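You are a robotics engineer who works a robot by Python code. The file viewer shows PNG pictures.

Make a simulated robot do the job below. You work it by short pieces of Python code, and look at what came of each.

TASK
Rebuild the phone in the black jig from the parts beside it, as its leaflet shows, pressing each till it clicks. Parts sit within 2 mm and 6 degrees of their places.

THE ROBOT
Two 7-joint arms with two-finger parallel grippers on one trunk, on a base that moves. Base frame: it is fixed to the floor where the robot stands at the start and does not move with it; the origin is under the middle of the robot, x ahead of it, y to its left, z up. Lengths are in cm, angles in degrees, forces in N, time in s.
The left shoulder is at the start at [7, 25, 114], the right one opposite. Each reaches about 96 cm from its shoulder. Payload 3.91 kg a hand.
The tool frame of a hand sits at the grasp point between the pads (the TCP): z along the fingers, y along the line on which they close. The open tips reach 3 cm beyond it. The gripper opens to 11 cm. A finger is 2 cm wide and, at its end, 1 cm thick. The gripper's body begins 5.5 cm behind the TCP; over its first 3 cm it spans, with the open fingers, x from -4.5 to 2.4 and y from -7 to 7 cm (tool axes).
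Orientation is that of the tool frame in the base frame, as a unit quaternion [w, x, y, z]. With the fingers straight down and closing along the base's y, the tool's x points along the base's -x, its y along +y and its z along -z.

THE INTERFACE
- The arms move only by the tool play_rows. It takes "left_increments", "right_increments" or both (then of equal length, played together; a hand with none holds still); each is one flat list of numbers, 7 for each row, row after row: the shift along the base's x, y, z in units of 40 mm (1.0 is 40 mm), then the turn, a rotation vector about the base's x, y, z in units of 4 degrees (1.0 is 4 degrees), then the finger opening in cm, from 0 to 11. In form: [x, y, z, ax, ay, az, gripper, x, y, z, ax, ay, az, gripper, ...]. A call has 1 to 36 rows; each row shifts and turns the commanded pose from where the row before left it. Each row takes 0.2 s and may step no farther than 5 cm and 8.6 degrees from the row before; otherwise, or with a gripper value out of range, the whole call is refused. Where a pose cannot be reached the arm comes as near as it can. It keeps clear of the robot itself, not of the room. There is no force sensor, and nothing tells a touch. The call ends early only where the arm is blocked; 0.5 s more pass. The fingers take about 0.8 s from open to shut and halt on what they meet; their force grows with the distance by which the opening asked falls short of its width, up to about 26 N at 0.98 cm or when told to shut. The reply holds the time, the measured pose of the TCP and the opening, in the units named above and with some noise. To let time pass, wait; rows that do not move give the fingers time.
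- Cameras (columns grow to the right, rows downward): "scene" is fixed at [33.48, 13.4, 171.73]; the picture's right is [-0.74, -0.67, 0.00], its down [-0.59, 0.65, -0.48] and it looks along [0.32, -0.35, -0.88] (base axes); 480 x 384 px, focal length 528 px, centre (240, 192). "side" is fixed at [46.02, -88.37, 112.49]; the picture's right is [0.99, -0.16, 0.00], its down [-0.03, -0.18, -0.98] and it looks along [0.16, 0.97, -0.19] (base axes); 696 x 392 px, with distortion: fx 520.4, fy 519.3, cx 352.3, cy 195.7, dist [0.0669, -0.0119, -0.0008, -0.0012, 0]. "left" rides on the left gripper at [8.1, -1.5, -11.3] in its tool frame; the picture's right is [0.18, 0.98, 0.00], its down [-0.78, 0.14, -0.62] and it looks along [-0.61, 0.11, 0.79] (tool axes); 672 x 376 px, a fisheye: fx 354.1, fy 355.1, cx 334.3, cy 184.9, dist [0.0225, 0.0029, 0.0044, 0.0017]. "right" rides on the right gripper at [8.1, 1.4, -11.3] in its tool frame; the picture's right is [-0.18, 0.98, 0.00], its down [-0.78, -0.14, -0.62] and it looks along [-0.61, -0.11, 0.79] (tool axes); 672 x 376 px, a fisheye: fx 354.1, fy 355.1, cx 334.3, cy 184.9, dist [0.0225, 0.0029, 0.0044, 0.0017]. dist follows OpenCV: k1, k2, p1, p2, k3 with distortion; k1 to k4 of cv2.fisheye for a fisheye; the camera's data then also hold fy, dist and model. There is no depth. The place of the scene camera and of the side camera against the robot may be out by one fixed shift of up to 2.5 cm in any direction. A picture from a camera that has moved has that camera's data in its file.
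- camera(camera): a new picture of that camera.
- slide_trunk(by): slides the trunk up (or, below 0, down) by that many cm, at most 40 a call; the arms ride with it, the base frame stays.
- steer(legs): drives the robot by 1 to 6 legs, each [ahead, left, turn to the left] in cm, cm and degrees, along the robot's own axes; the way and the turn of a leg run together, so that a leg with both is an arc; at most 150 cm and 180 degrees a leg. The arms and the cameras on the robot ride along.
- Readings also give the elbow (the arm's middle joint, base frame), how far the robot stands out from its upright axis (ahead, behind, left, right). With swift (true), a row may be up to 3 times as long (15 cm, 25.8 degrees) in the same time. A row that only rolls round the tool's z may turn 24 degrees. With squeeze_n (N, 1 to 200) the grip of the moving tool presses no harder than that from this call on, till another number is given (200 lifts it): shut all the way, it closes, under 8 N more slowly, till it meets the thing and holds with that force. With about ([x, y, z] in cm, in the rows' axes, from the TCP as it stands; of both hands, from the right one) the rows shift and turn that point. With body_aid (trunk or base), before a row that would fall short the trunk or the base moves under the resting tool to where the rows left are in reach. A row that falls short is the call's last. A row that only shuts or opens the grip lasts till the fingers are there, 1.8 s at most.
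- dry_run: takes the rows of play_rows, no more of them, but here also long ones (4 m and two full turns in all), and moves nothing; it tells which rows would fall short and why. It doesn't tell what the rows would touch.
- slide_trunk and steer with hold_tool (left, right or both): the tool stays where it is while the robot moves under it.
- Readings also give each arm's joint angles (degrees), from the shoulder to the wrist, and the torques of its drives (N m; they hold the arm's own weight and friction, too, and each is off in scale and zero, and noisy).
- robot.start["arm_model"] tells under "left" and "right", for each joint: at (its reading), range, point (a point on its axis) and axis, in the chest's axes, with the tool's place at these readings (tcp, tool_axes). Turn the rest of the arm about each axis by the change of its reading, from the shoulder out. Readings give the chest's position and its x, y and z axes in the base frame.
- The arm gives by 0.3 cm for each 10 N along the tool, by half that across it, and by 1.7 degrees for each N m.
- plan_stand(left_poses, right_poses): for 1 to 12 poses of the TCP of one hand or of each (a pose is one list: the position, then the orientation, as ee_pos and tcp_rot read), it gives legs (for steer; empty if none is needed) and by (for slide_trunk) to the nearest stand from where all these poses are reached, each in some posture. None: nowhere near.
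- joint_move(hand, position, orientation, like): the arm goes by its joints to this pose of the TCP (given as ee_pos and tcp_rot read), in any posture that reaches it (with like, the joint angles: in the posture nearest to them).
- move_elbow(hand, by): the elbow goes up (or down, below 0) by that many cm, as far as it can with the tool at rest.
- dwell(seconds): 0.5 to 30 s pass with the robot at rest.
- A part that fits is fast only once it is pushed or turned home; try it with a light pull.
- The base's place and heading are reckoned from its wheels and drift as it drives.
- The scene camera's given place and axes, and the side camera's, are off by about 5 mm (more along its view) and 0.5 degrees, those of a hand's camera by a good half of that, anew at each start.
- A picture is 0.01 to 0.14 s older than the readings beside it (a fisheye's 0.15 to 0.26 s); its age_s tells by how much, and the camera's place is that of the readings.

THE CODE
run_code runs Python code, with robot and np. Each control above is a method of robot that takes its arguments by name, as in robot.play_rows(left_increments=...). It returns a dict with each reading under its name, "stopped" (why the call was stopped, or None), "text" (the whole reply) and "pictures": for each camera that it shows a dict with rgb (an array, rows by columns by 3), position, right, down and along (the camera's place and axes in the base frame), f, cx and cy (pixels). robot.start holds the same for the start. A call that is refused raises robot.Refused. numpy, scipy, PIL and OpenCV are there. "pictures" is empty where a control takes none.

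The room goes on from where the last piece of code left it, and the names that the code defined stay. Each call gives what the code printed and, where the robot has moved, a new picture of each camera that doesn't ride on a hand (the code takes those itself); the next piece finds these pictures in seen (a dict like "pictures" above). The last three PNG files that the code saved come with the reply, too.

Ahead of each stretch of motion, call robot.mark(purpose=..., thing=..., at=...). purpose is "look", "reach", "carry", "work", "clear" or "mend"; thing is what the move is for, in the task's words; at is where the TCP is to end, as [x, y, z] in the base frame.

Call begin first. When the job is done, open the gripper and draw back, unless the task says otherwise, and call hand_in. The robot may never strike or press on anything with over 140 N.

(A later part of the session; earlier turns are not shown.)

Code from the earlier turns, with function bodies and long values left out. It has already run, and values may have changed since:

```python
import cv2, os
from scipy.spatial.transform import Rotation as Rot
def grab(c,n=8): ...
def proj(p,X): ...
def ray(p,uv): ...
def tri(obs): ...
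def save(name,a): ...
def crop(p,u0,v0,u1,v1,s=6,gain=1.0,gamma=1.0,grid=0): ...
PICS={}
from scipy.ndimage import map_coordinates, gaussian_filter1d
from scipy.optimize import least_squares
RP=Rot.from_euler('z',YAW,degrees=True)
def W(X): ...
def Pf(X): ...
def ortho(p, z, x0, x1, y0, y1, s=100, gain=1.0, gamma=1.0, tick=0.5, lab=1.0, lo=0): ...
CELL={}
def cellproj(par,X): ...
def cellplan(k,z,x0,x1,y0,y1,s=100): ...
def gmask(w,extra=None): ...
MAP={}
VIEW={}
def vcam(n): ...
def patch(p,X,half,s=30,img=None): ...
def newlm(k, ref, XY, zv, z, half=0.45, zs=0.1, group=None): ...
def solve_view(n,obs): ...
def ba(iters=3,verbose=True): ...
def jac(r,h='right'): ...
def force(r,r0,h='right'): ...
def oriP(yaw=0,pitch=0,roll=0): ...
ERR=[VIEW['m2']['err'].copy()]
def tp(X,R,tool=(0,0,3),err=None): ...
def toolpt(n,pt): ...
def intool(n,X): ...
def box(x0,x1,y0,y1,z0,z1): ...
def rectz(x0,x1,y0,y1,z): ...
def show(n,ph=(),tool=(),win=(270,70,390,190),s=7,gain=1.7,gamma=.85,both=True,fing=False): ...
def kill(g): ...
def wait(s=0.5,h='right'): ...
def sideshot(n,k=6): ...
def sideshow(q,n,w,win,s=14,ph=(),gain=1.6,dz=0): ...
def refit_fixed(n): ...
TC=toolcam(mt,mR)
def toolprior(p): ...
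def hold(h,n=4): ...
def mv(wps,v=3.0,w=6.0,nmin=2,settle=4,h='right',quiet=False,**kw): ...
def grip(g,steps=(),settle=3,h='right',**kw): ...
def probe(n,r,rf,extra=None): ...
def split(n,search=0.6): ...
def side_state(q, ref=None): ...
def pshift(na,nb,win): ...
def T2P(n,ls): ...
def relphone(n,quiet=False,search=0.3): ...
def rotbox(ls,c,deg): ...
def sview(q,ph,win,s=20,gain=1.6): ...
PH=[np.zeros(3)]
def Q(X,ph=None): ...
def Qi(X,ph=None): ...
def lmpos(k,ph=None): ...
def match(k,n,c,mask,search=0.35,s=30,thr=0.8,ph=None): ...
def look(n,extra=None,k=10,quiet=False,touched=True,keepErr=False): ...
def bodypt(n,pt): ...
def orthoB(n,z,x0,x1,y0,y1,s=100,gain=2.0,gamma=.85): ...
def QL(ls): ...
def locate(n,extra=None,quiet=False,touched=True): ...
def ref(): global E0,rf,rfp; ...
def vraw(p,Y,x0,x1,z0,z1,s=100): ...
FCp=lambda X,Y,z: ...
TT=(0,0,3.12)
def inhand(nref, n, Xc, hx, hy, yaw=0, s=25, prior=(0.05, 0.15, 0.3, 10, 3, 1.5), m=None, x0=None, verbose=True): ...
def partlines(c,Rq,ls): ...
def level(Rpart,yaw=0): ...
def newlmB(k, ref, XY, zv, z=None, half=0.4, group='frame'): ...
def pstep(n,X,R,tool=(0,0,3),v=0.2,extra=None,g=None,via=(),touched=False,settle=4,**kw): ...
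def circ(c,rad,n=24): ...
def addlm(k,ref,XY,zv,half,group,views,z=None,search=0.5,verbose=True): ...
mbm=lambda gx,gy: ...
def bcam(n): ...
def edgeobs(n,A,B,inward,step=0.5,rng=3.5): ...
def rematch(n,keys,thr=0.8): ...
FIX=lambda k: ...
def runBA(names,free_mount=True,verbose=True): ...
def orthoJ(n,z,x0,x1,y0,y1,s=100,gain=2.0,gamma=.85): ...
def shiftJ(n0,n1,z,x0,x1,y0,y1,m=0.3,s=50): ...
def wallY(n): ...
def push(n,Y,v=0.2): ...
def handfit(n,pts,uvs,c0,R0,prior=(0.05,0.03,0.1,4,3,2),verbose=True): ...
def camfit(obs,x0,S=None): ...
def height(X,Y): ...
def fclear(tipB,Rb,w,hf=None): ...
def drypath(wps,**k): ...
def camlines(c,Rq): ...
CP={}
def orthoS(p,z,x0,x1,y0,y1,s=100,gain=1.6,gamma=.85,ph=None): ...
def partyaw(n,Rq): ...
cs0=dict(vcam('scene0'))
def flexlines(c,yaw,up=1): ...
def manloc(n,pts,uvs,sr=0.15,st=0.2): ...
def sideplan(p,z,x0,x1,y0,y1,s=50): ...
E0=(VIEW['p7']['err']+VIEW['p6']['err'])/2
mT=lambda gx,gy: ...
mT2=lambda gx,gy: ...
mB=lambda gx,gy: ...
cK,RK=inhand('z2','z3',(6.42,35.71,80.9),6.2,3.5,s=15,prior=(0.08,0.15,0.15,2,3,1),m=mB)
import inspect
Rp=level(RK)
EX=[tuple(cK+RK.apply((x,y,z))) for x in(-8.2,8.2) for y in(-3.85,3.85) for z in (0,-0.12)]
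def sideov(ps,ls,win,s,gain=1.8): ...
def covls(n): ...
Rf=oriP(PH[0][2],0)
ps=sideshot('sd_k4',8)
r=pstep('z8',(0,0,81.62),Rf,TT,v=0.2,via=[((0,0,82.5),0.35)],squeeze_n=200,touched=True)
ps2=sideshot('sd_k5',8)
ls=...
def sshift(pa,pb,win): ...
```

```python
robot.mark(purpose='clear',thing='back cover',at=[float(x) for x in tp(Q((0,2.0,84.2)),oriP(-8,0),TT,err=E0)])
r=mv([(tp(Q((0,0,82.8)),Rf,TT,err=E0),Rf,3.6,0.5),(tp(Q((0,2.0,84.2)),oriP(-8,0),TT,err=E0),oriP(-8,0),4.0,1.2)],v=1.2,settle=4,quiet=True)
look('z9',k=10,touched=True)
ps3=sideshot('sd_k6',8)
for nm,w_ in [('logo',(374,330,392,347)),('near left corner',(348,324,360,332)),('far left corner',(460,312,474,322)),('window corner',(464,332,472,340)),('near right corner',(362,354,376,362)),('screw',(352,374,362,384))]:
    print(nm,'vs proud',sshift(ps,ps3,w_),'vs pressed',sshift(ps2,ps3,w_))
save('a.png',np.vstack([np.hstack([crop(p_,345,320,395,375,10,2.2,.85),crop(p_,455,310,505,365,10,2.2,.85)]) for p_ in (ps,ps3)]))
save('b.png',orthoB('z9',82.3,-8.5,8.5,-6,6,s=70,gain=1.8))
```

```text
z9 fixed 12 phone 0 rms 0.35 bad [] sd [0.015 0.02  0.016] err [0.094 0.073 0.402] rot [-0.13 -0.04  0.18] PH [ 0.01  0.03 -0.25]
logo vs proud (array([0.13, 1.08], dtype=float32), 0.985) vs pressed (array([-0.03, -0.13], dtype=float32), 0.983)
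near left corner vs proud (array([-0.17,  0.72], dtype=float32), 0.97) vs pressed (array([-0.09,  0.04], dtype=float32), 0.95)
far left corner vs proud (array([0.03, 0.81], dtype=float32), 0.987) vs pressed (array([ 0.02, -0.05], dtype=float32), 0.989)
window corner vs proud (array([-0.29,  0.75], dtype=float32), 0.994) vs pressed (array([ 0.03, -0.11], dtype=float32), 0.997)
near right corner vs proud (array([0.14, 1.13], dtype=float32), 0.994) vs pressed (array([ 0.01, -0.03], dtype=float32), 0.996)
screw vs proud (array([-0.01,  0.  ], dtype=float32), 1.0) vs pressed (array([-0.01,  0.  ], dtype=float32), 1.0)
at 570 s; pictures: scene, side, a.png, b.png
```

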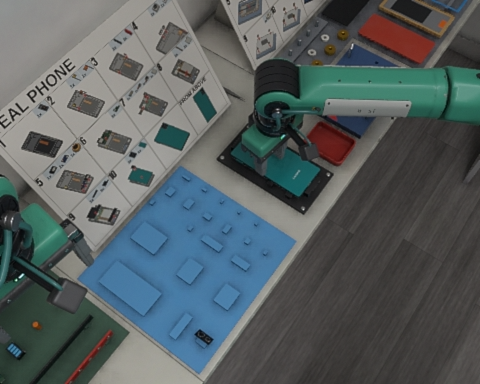

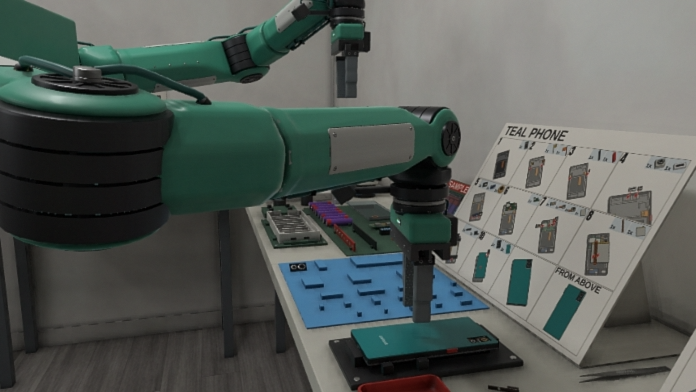

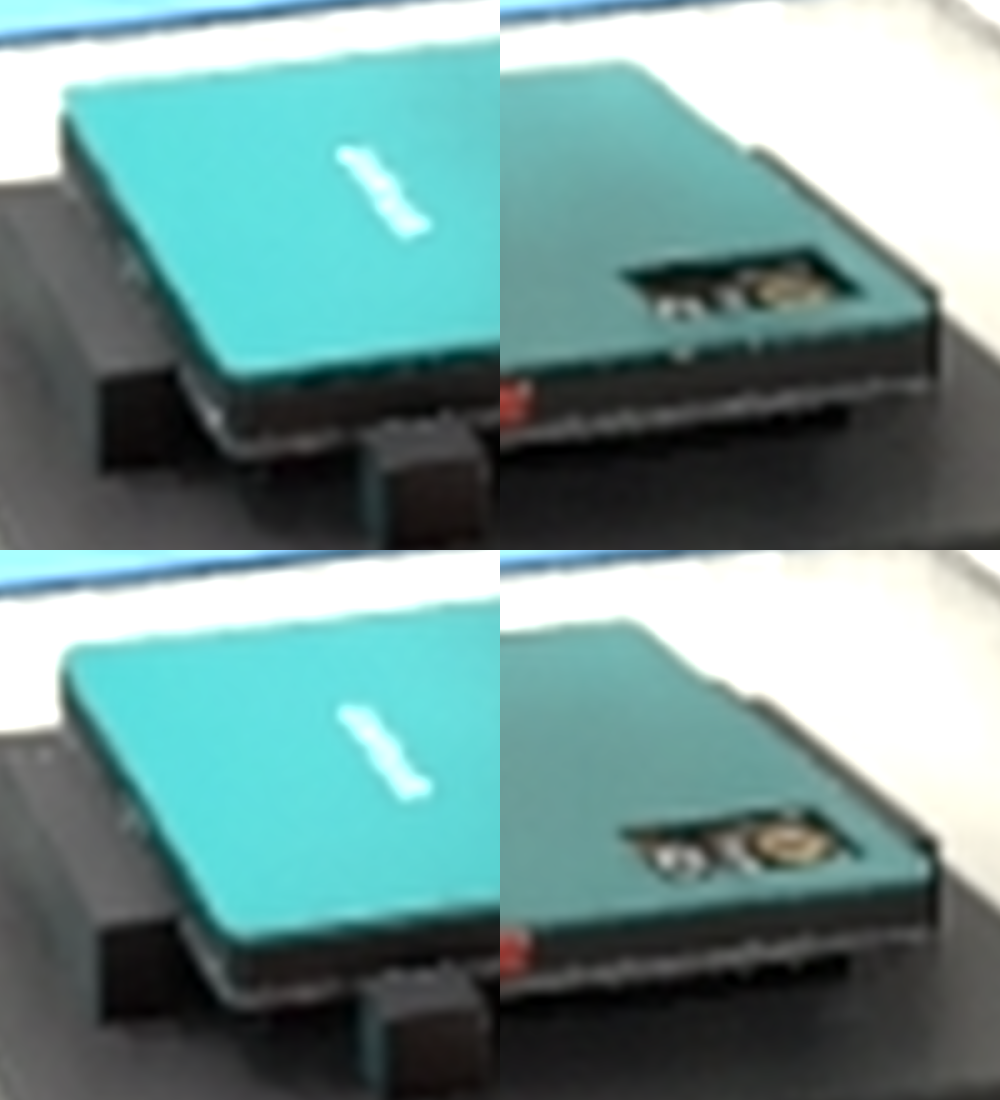

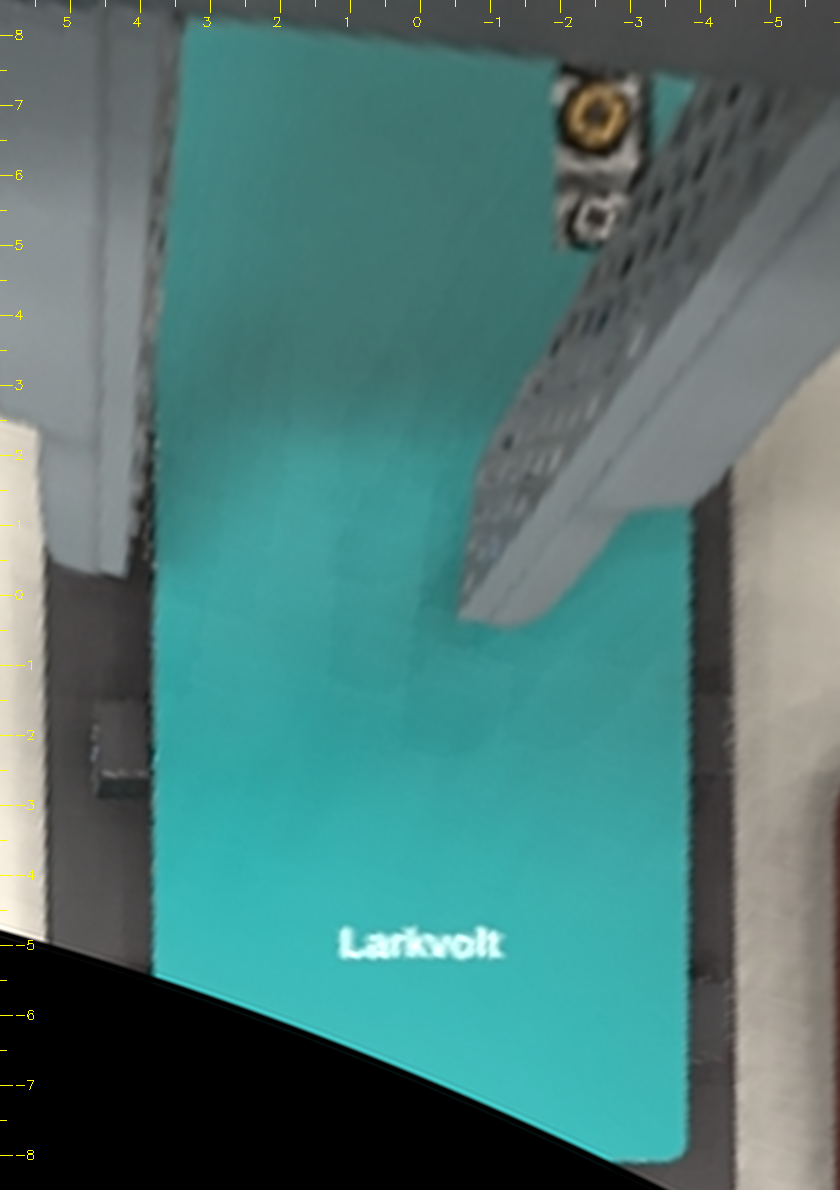

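```python
cs0['rgb']=grab('scene',16)['rgb']
ps=sideshot('sd_g0',16)
G0=np.array([-9.4,34.85,80.55])
def around(p,X,h=22,s=12,gain=1.6):
    u=proj(p,W(X)); w=(int(u[0])-h,int(u[1])-h,int(u[0])+h,int(u[1])+h); return crop(p,*w,s,gain,.85,grid=10),w
ims=[around(vcam('p1'),G0,50,6)[0],around(vcam('p2'),G0,50,6)[0],around(ps,G0,15,20)[0]]
ims2=[around(cs0,G0,15,20)[0]]
cands=[]
for n in VIEW:
    try:
        c=vcam(n); u=proj(c,W(G0)); d=W(G0)-c['position']; dist=np.linalg.norm(d)
        if 15<u[0]<657 and 15<u[1]<361 and d@c['along']>0.4*dist and gmask(VIEW[n]['w'])[int(u[1]),int(u[0])]>0: cands.append((dist,n,(RP.inv().apply(d)/dist).round(2),u.round()))
    except Exception as e: pass
cands.sort(key=lambda x:x[0])
for c in cands[:16]: print(c)
save('a.png',np.hstack(ims)); save('b.png',np.hstack(ims2+[around(vcam(c[1]),G0,40,7.5)[0] for c in cands[2:4]]))
```

```text
(np.float64(15.13759610420201), 'p2', array([ 0.23, -0.17, -0.96]), array([289.,  44.]))
(np.float64(15.13759610420201), 'p3', array([ 0.23, -0.17, -0.96]), array([289.,  44.]))
(np.float64(16.537956357320688), 'p1', array([ 0.22, -0.15, -0.96]), array([295.,  37.]))
(np.float64(17.880535221644784), 'n2', array([ 0.45,  0.38, -0.81]), array([502., 108.]))
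(np.float64(17.996989872869488), 'n3', array([ 0.44,  0.38, -0.81]), array([501., 105.]))
(np.float64(18.178743427112366), 'q2', array([-0.6 , -0.01, -0.8 ]), array([94., 22.]))
(np.float64(18.178743427112366), 'q3', array([-0.6 , -0.01, -0.8 ]), array([94., 22.]))
(np.float64(19.133918425377363), 'n1', array([ 0.41,  0.35, -0.84]), array([489.,  94.]))
(np.float64(19.297134509170885), 'q1', array([-0.58, -0.  , -0.82]), array([109.,  16.]))
(np.float64(19.544127337654558), 'o2', array([ 0.53,  0.68, -0.51]), array([631.,  40.]))
(np.float64(20.118762798492554), 'o1', array([ 0.52,  0.66, -0.54]), array([618.,  30.]))
(np.float64(28.31635820035407), 'd10', array([ 0.23,  0.8 , -0.55]), array([653., 149.]))
(np.float64(28.34826989253156), 'd12', array([ 0.26,  0.81, -0.53]), array([654., 159.]))
(np.float64(28.643578253044115), 'd14', array([ 0.24,  0.81, -0.54]), array([656., 154.]))
(np.float64(28.643578253044115), 'd14a', array([ 0.24,  0.81, -0.54]), array([656., 154.]))
(np.float64(29.159326226062408), 'e10', array([ 0.3 ,  0.8 , -0.52]), array([651., 175.]))
at 570 s; pictures: a.png, b.png
```

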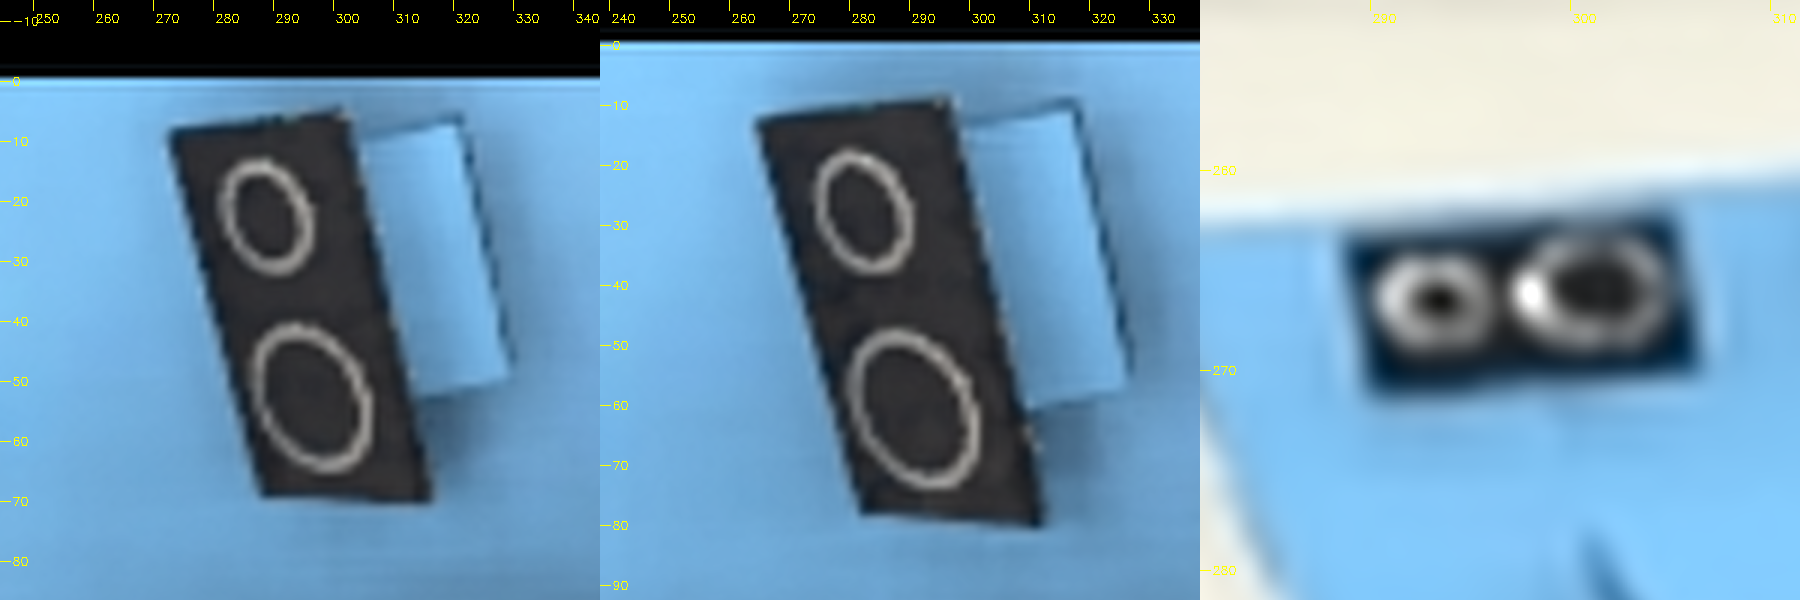

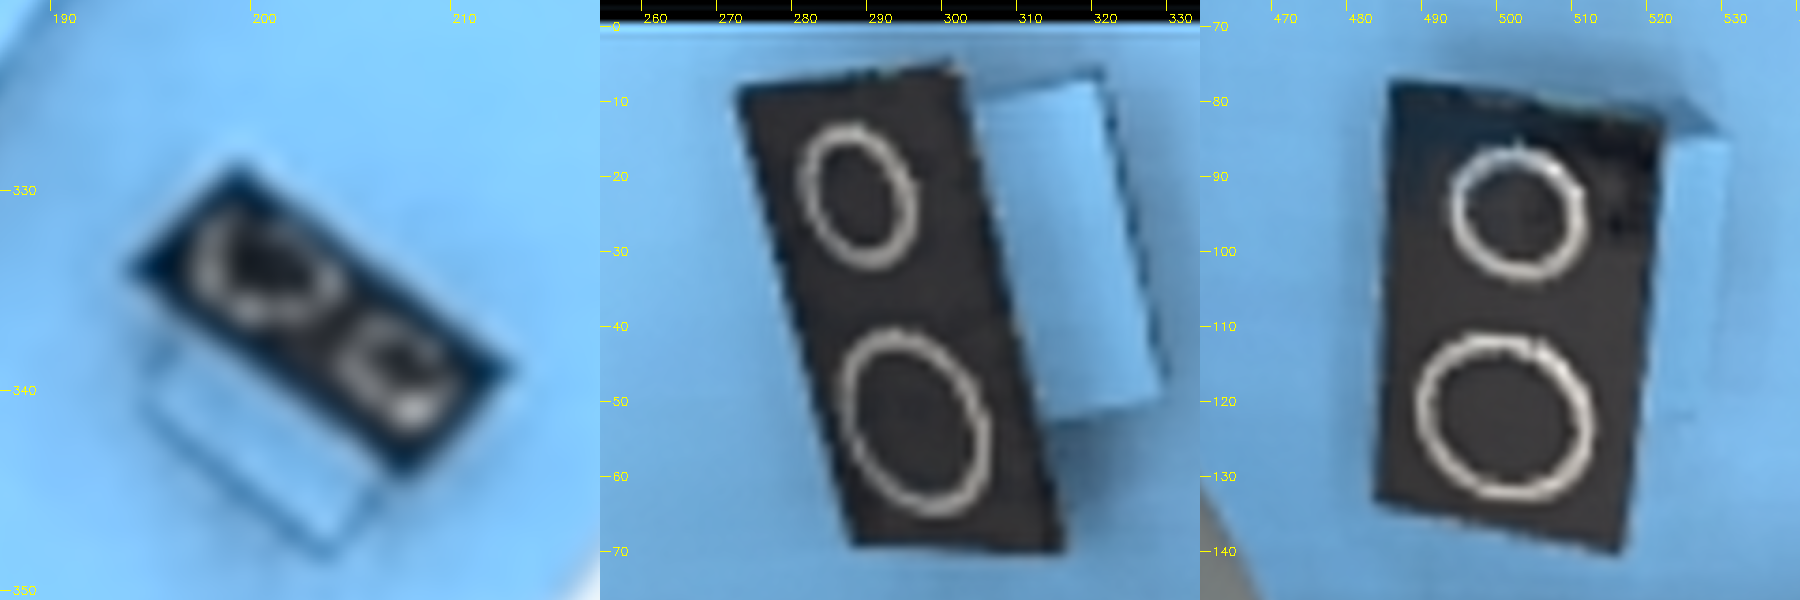

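```python
ims=[around(vcam(n),G0,40,7.5)[0] for n in ['q2','q1','o2']]
save('a.png',np.hstack(ims))
# initial from p2 & n2 corners
def px(x,y,x0,w,s): return (w[0]+(x-x0)/s-0.5,w[1]+y/s-0.5)
wp2=around(vcam('p2'),G0,50,6)[1]; wn2=around(vcam('n2'),G0,40,7.5)[1]; wp1=around(vcam('p1'),G0,50,6)[1]
cp2=[px(x,y,600,wp2,6) for x,y in [(754,118),(948,96),(1047,528),(861,514)]]
cp1=[px(x,y,0,wp1,6) for x,y in [(167,129),(346,109),(435,503),(261,496)]]
cn2=[px(x,y,1200,wn2,7.5) for x,y in [(1390,84),(1667,120),(1624,553),(1373,502)]]
GC=[]
for i in range(4):
    X,e=tri([(vcam('p2'),cp2[i]),(vcam('p1'),cp1[i]),(vcam('n2'),cn2[i])]); GC.append(Pf(X)); print(Pf(X).round(2),e)
GC=np.array(GC); print([np.linalg.norm(GC[i]-GC[(i+1)%4]).round(2) for i in range(4)])
```

```text
[-10.9   34.1   80.23] [array([-0.1,  0. ]), array([0. , 0.2]), array([ 0.1, -0.2])]
[-10.9   35.56  81.18] [array([-0.1, -0.2]), array([ 0.2, -0.1]), array([-0.1,  0.3])]
[-7.84 35.55 81.2 ] [array([-0. , -0.4]), array([0. , 0.1]), array([-0.1,  0.2])]
[-7.85 34.09 80.22] [array([-0.1, -0.1]), array([ 0.1, -0.1]), array([-0. ,  0.1])]
[np.float64(1.75), np.float64(3.06), np.float64(1.76), np.float64(3.05)]
at 570 s; pictures: a.png
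```

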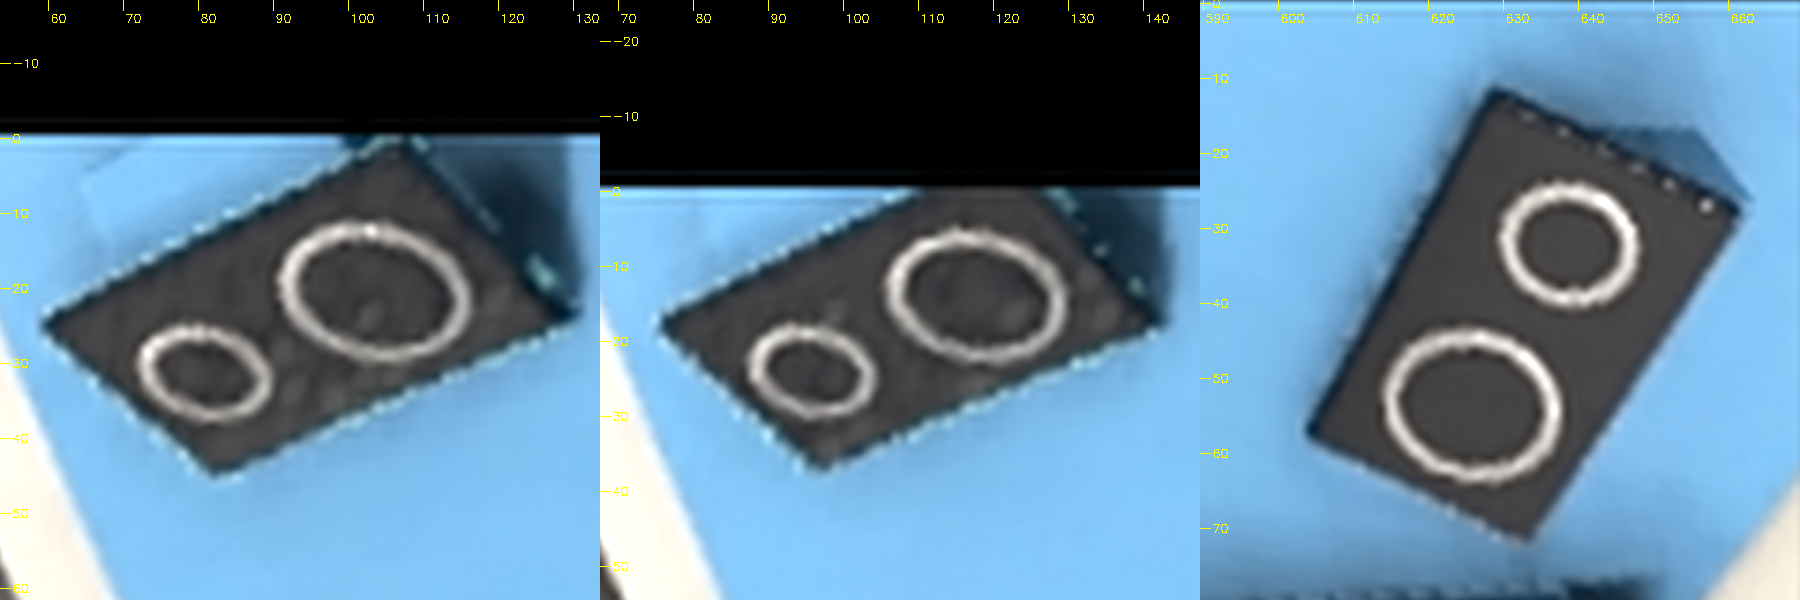

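```python
def glines(c,Rg,a=1.525,b=0.875,rings=((0.66,0.6),(-0.77,0.43))):
    t=np.linspace(0,2*np.pi,33); ls=[np.concatenate([np.linspace(p,q,6) for p,q in zip(rectz(-a,a,-b,b,0)[0][:-1],rectz(-a,a,-b,b,0)[0][1:])])]
    for x,r_ in rings: ls.append(np.stack([x+r_*np.cos(t),r_*np.sin(t),0*t],1))
    return [c+Rg.apply(l) for l in ls]
def gsample(p,c,Rg,hx=1.9,hy=1.25,s=60,tool=False):
    gy,gx=np.meshgrid(np.arange(hy,-hy-1e-6,-1/s),np.arange(hx,-hx-1e-6,-1/s))
    P=c+Rg.apply(np.stack([gx,gy,0*gx],-1).reshape(-1,3)); uv=(proj(TC,P) if tool else proj(p,W(P))).reshape(gx.shape+(2,)).astype(np.float32)
    return cv2.remap(np.asarray(p['rgb'],np.float32),uv[...,0],uv[...,1],cv2.INTER_CUBIC),gx,gy
def ringfit(p,c,Rg,x0,r0,tool=False):
    # brightest radius along rays -> pixel points on the ring
    t=np.linspace(0,2*np.pi,36,endpoint=False); rr=np.linspace(r0-0.2,r0+0.2,41); out=[]
    for a in t:
        P=c+Rg.apply(np.stack([x0+rr*np.cos(a),rr*np.sin(a),0*rr],1)); uv=proj(TC,P) if tool else proj(p,W(P))
        if uv.min()<1 or uv[:,1].max()>p['rgb'].shape[0]-2: continue
        v=map_coordinates(np.asarray(p['rgb'],float)[...,0],[uv[:,1],uv[:,0]],order=3); v=gaussian_filter1d(v,2); i=v.argmax()
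        if 2<i<38:
            w=np.clip(v-0.6*v.max()-0.4*v.min(),0,None); w[abs(np.arange(41)-i)>10]=0; out.append((w@uv)/w.sum())
    return np.array(out)
cG=GC.mean(0); RG=Rot.from_euler('x',33.7,degrees=True)
vsG=['p1','p2','n1','n2','q1','q2','o1','o2']
rings=[[0.66,0.6],[-0.77,0.43]]
for it in range(3):
    obs={n:[ringfit(vcam(n),cG,RG,*rg) for rg in rings] for n in vsG}
    def resid(x):
        c=cG+x[:3]; Rg=Rot.from_rotvec(np.radians(x[3:6]))*RG; out=[]
        for j,n in enumerate(vsG):
            p=vcam(n); sh=x[10+2*j:12+2*j]
            for k in (0,1):
                d=RP.inv().apply(ray(p,obs[n][k]+sh)); o=Pf(p['position']); nn=Rg.apply([0,0,1]); P=o+d*(((c-o)@nn)/(d@nn))[:,None]; L=Rg.inv().apply(P-c)
                out.append((np.hypot(L[:,0]-x[6+2*k],L[:,1])-x[7+2*k])/0.015)
            out.append(sh/0.25)
        out.append([(x[6]-0.66)/0.002])
        return np.concatenate(out)
    so=least_squares(resid,np.r_[np.zeros(6),np.ravel(rings),np.zeros(2*len(vsG))],loss='soft_l1'); x=so.x
    cG=cG+x[:3]; RG=Rot.from_rotvec(np.radians(x[3:6]))*RG; rings=x[6:10].reshape(2,2).tolist()
    print(cG.round(3),RG.as_euler('xyz',degrees=True).round(1),np.round(rings,3),np.sqrt((so.fun**2).mean()).round(2))
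print(x[10:].reshape(-1,2).round(1))
tiles=[]
for n in vsG:
    a,gx,gy=gsample(vcam(n),cG,RG,s=55); a=np.ascontiguousarray((255*(np.clip(a*1.6,0,255)/255)**.85).astype(np.uint8))
    for l in glines(np.zeros(3),Rot.identity(),rings=rings)[:1]: cv2.polylines(a,[np.stack([(1.25-l[:,1])*55,(1.9-l[:,0])*55],1).round().astype(np.int32)],False,(255,0,255),1)
    tiles.append(a)
save('a.png',cv2.resize(np.vstack([np.hstack(tiles[:4]),np.hstack(tiles[4:])]),None,fx=2.5,fy=2.5,interpolation=cv2.INTER_CUBIC))
```

```text
[-9.383 34.762 80.785] [35.9 -0.2  0.1] [[ 0.66   0.548]
 [-0.789  0.39 ]] 0.39
[-9.383 34.762 80.785] [36.  -0.3  0.1] [[ 0.66   0.548]
 [-0.789  0.39 ]] 0.38
[-9.383 34.762 80.785] [36.  -0.3  0.1] [[ 0.66   0.548]
 [-0.789  0.39 ]] 0.38
[[ 0.  -0.1]
 [-0.3 -0. ]
 [-0.   0.1]
 [-0.1  0.1]
 [-0.2 -0.3]
 [-0.3 -0.2]
 [-0.3  0.1]
 [-0.1 -0.1]]
at 570 s; pictures: a.png
```

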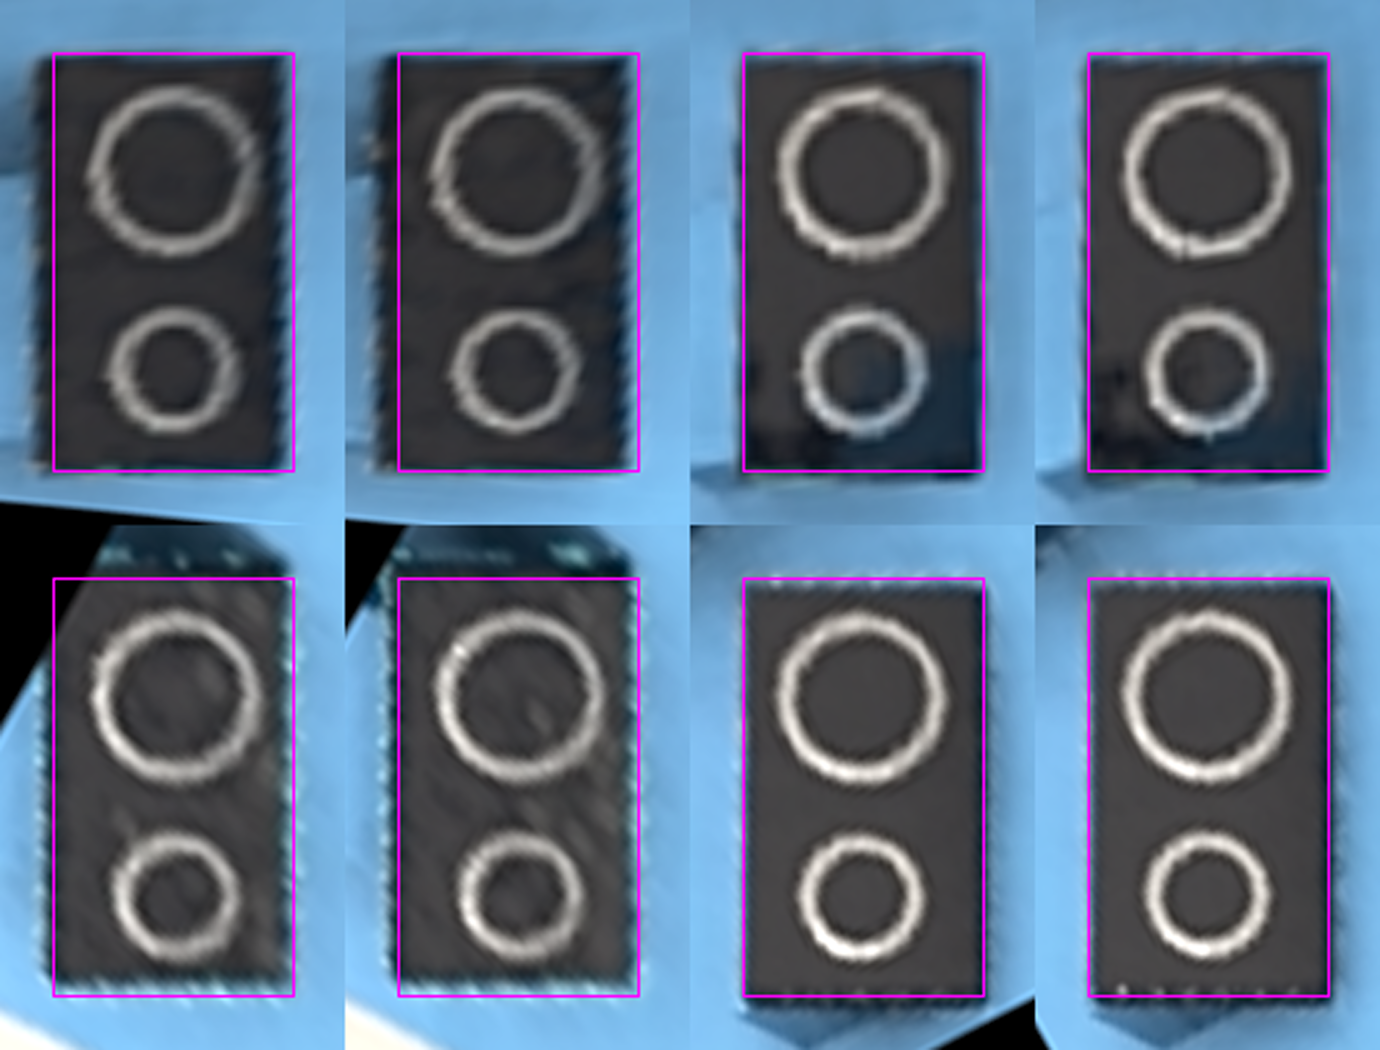

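```python
save('a.png',np.hstack([crop(ps,462,238,542,318,10,1.5,.85),crop(ps,535,268,615,348,10,1.5,.85)]))
tiles=[around(vcam(n),G0,42,7,3.0)[0] for n in ['q2','n2','o2']]
save('b.png',np.hstack(tiles))
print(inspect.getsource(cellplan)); print(type(CELL), list(CELL.keys()) if hasattr(CELL,'keys') else len(CELL)); print(list(CP.keys()))
```

```text
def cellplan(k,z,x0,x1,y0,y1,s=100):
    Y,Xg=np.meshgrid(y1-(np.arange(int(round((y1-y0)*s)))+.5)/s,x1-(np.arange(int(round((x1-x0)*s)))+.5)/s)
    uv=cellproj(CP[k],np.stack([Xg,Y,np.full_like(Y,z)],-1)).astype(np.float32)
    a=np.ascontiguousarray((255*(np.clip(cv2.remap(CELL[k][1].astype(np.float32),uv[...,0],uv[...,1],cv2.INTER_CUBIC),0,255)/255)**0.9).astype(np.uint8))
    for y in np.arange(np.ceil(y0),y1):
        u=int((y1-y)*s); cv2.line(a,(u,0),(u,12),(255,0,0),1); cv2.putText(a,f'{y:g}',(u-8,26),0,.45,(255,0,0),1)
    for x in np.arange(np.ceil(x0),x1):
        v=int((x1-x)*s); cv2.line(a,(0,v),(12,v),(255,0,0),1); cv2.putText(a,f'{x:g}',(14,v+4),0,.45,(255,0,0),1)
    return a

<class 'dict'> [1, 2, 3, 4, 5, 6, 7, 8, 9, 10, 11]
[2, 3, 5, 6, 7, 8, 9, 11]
at 570 s; pictures: a.png, b.png
```

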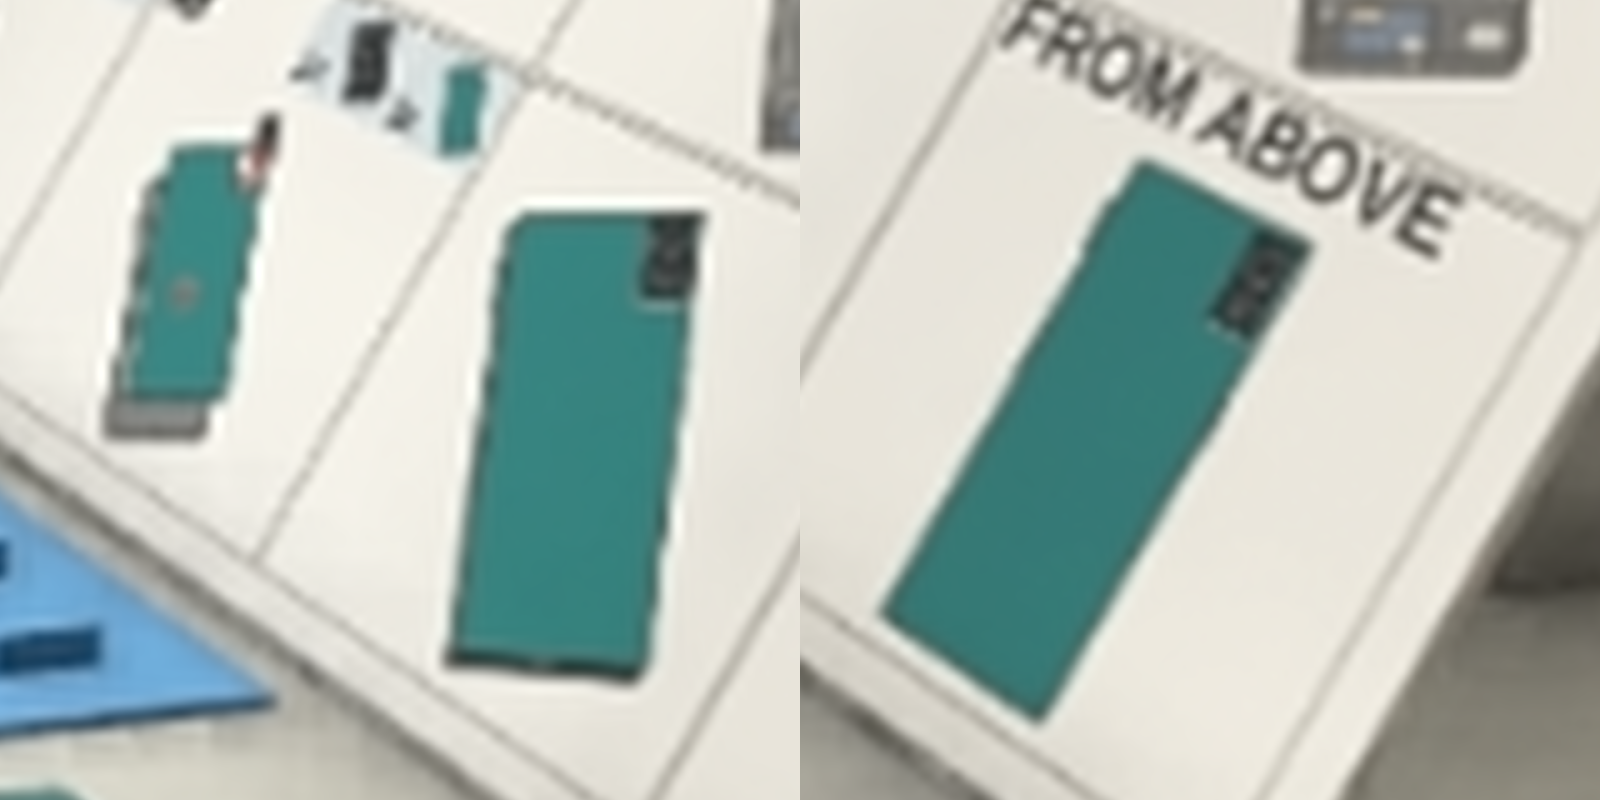

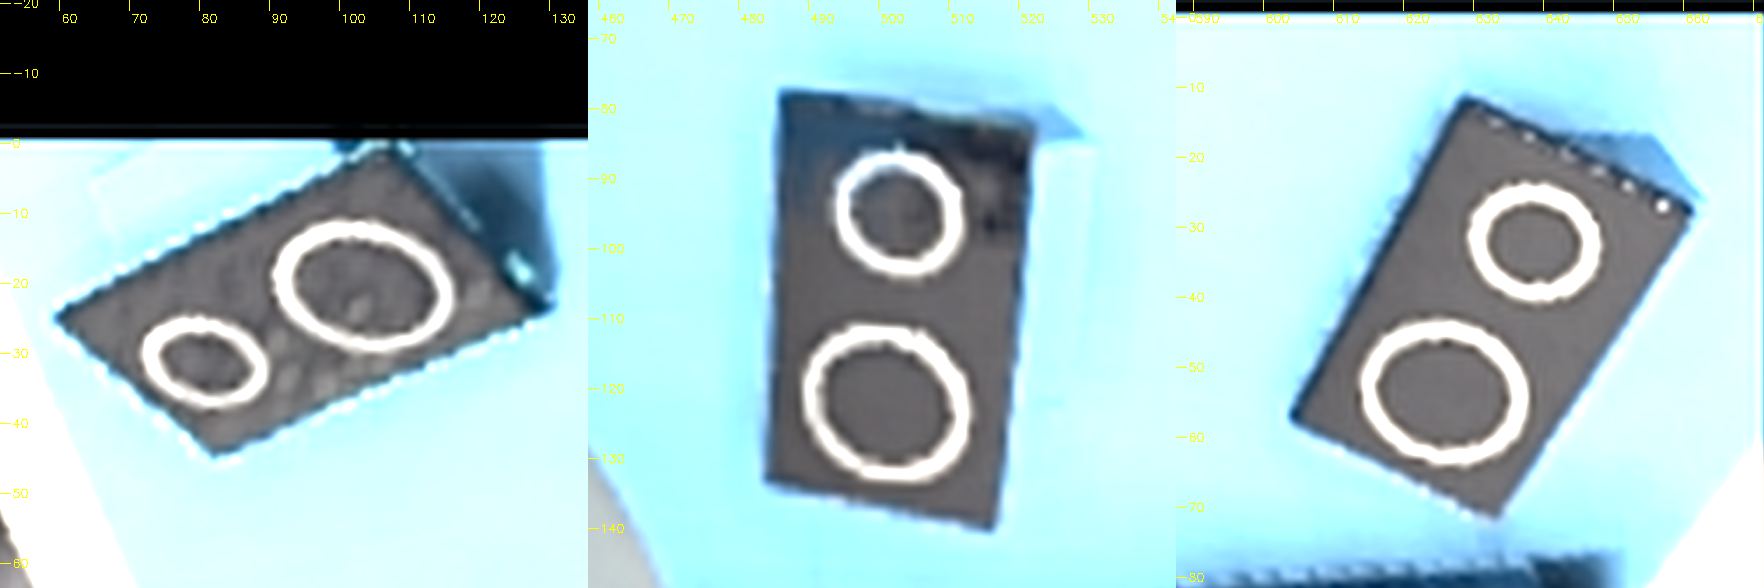

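```python
a=cellplan(11,82.4,2,9,-4.5,1,s=110)
b=np.clip(CELL[10][1],0,255).astype(np.uint8); print(b.shape,a.shape)
b=cv2.resize(b,None,fx=a.shape[0]/b.shape[0],fy=a.shape[0]/b.shape[0])[:a.shape[0]]
save('a.png',np.hstack([np.clip(a.astype(float)*1.6,0,255),b]))
row=[ortho(vcam(n),80.8,-12,-7,33,37.5,s=110,gain=1.4,gamma=.85) for n in ['p2','n2','q2']]
save('b.png',np.hstack(row))
```

```text
(1062, 1250, 3) (770, 605, 3)
at 570 s; pictures: a.png, b.png
```

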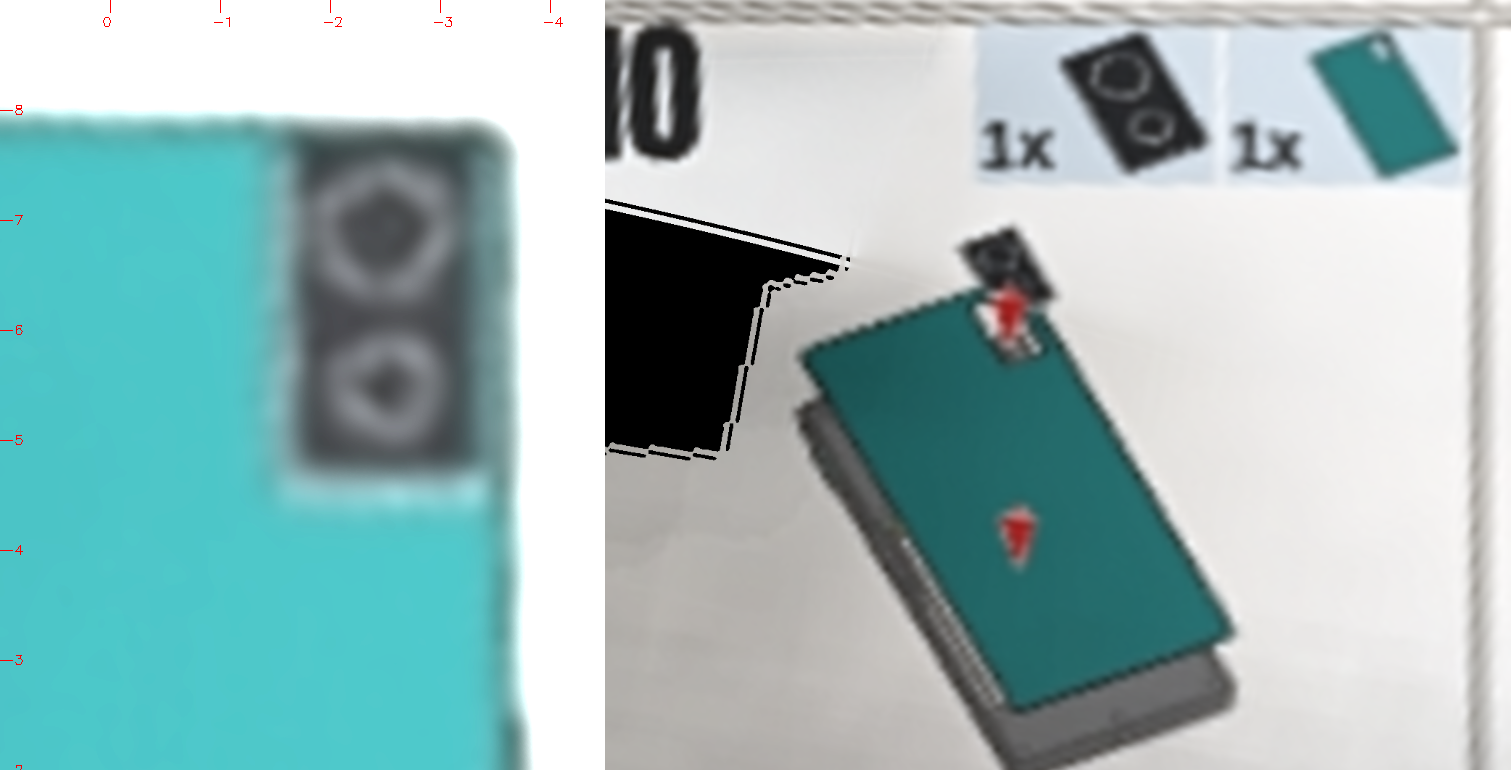

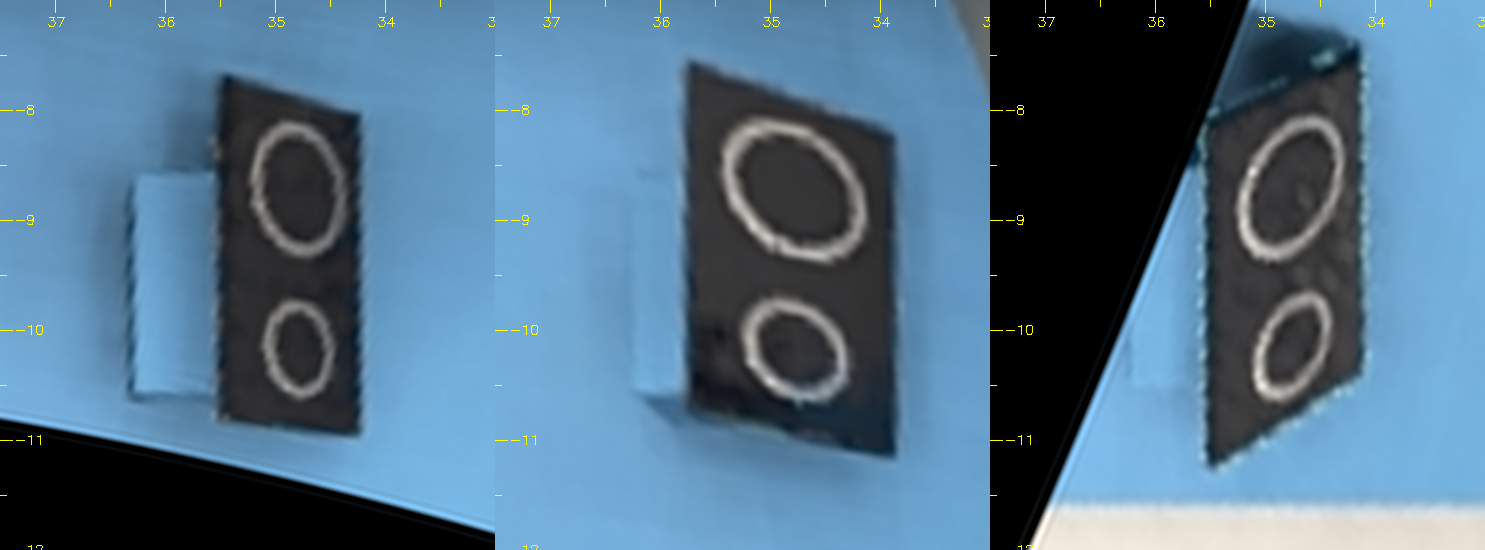

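```python
Rg_=oriP(-90,-36)
print((RP.inv()*Rg_).as_matrix().round(3))
nG=RG.apply([0,0,1]); yG=RG.apply([0,1,0])
def gpt(dy,dn,dx=0): return cG+yG*dy+nG*dn+RG.apply([dx,0,0])
print(gpt(0.4,-0.36),gpt(0.4,1.1))
ERR[0]=np.array([0.05,0.16,0.38])
wps=[(tp((-4.5,18,85.0),oriP(-50,-18),TT),oriP(-50,-18),4.2),(tp(gpt(0.4,3.0),Rg_,TT),Rg_,4.2),(tp(gpt(0.4,1.1),Rg_,TT),Rg_,4.2,1.0)]
drypath(wps,v=3.2,w=7.5)
```

```text
[[ 0.     1.     0.   ]
 [ 0.809  0.     0.588]
 [ 0.588  0.    -0.809]]
[-9.38372571 35.29746359 80.72875863] [-9.38678812 34.43876485 81.90953257]
17 every row is in reach
at 570 s; pictures: scene, side
```

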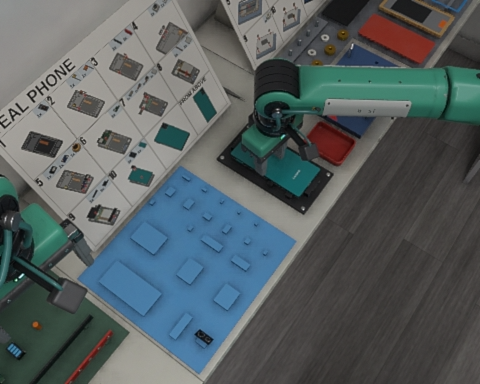

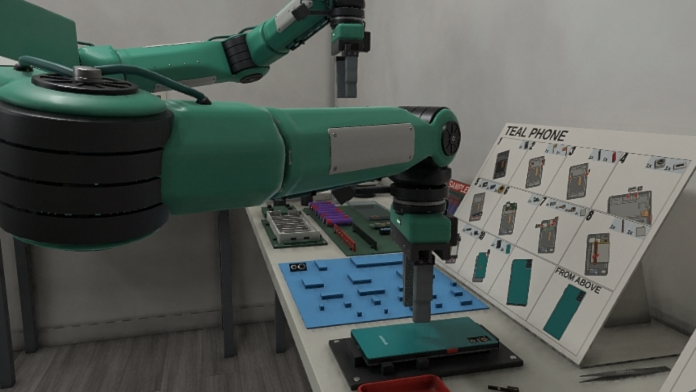

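```python
robot.mark(purpose='reach',thing='camera glass',at=[float(x) for x in tp(gpt(0.4,-0.36),Rg_,TT)])
r=mv(wps,v=3.2,w=7.5,settle=4)
look('G1',k=10,touched=False)
print(toolpt('G1',TT),VIEW['G1']['res'])
c1=intool('G1',cG); R1g=VIEW['G1']['R'].inv()*RP*RG
def gfit(n,c0,R0,prior=(0.3,0.3,0.3,3,3,3),verbose=True):
    p=PICS[n]; c,Rq=c0.copy(),R0; pr=np.array(prior,float); x=np.zeros(6)
    for it in range(3):
        ob=[ringfit(p,c,Rq,*rg,tool=True) for rg in rings]
        def f(x):
            cc=c0+x[:3]; Rr=Rot.from_rotvec(np.radians(x[3:]))*R0; out=[]
            for k in(0,1):
                d=ray(TC,ob[k]); o=TC['position']; nn=Rr.apply([0,0,1]); L=Rr.inv().apply(o+d*(((cc-o)@nn)/(d@nn))[:,None]-cc)
                out.append((np.hypot(L[:,0]-rings[k][0],L[:,1])-rings[k][1])/0.015)
            return np.concatenate(out+[x/pr])
        so=least_squares(f,x,loss='soft_l1'); x=so.x; c=c0+x[:3]; Rq=Rot.from_rotvec(np.radians(x[3:]))*R0
    if verbose: print(n,'glass in tool',c.round(3),'was',c0.round(3),'rot',x[3:].round(1),'sd',np.sqrt(np.diag(np.linalg.inv(so.jac.T@so.jac))).round(2),'pts',[len(o) for o in ob],'rms',np.sqrt((so.fun[:-6]**2).mean()).round(2))
    return c,Rq
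c2,R2g=gfit('G1',c1,R1g)
save('a.png',crop(PICS['G1'],0,0,672,376,2,1.3,.85,grid=50))
save('b.png',show('G1',ph=glines(cG,RG,rings=rings),tool=glines(c2,R2g,rings=rings),win=(255,55,405,165),s=6))
```

```text
right t 574.3 pos [52.63 -0.36 84.62] err [-0.03  0.25  0.57] rot err [-0.05 -0.11 -0.1 ] w 4.23 stopped None
G1 fixed 0 phone 0 rms None bad [] sd [0.11 0.11 0.11] err [-0.056  0.18   0.444] rot [-0.04 -0.1   0.02] PH [ 0.01  0.03 -0.25]
[-9.50567531 34.4628621  81.97219454] {}
G1 glass in tool [-0.317  0.025  4.274] was [-0.455  0.121  4.257] rot [-0.3 -0.5 -0.2] sd [0.03 0.01 0.06 1.04 0.86 0.59] pts [36, 36] rms 0.47
at 574 s; pictures: scene, side, a.png, b.png
```

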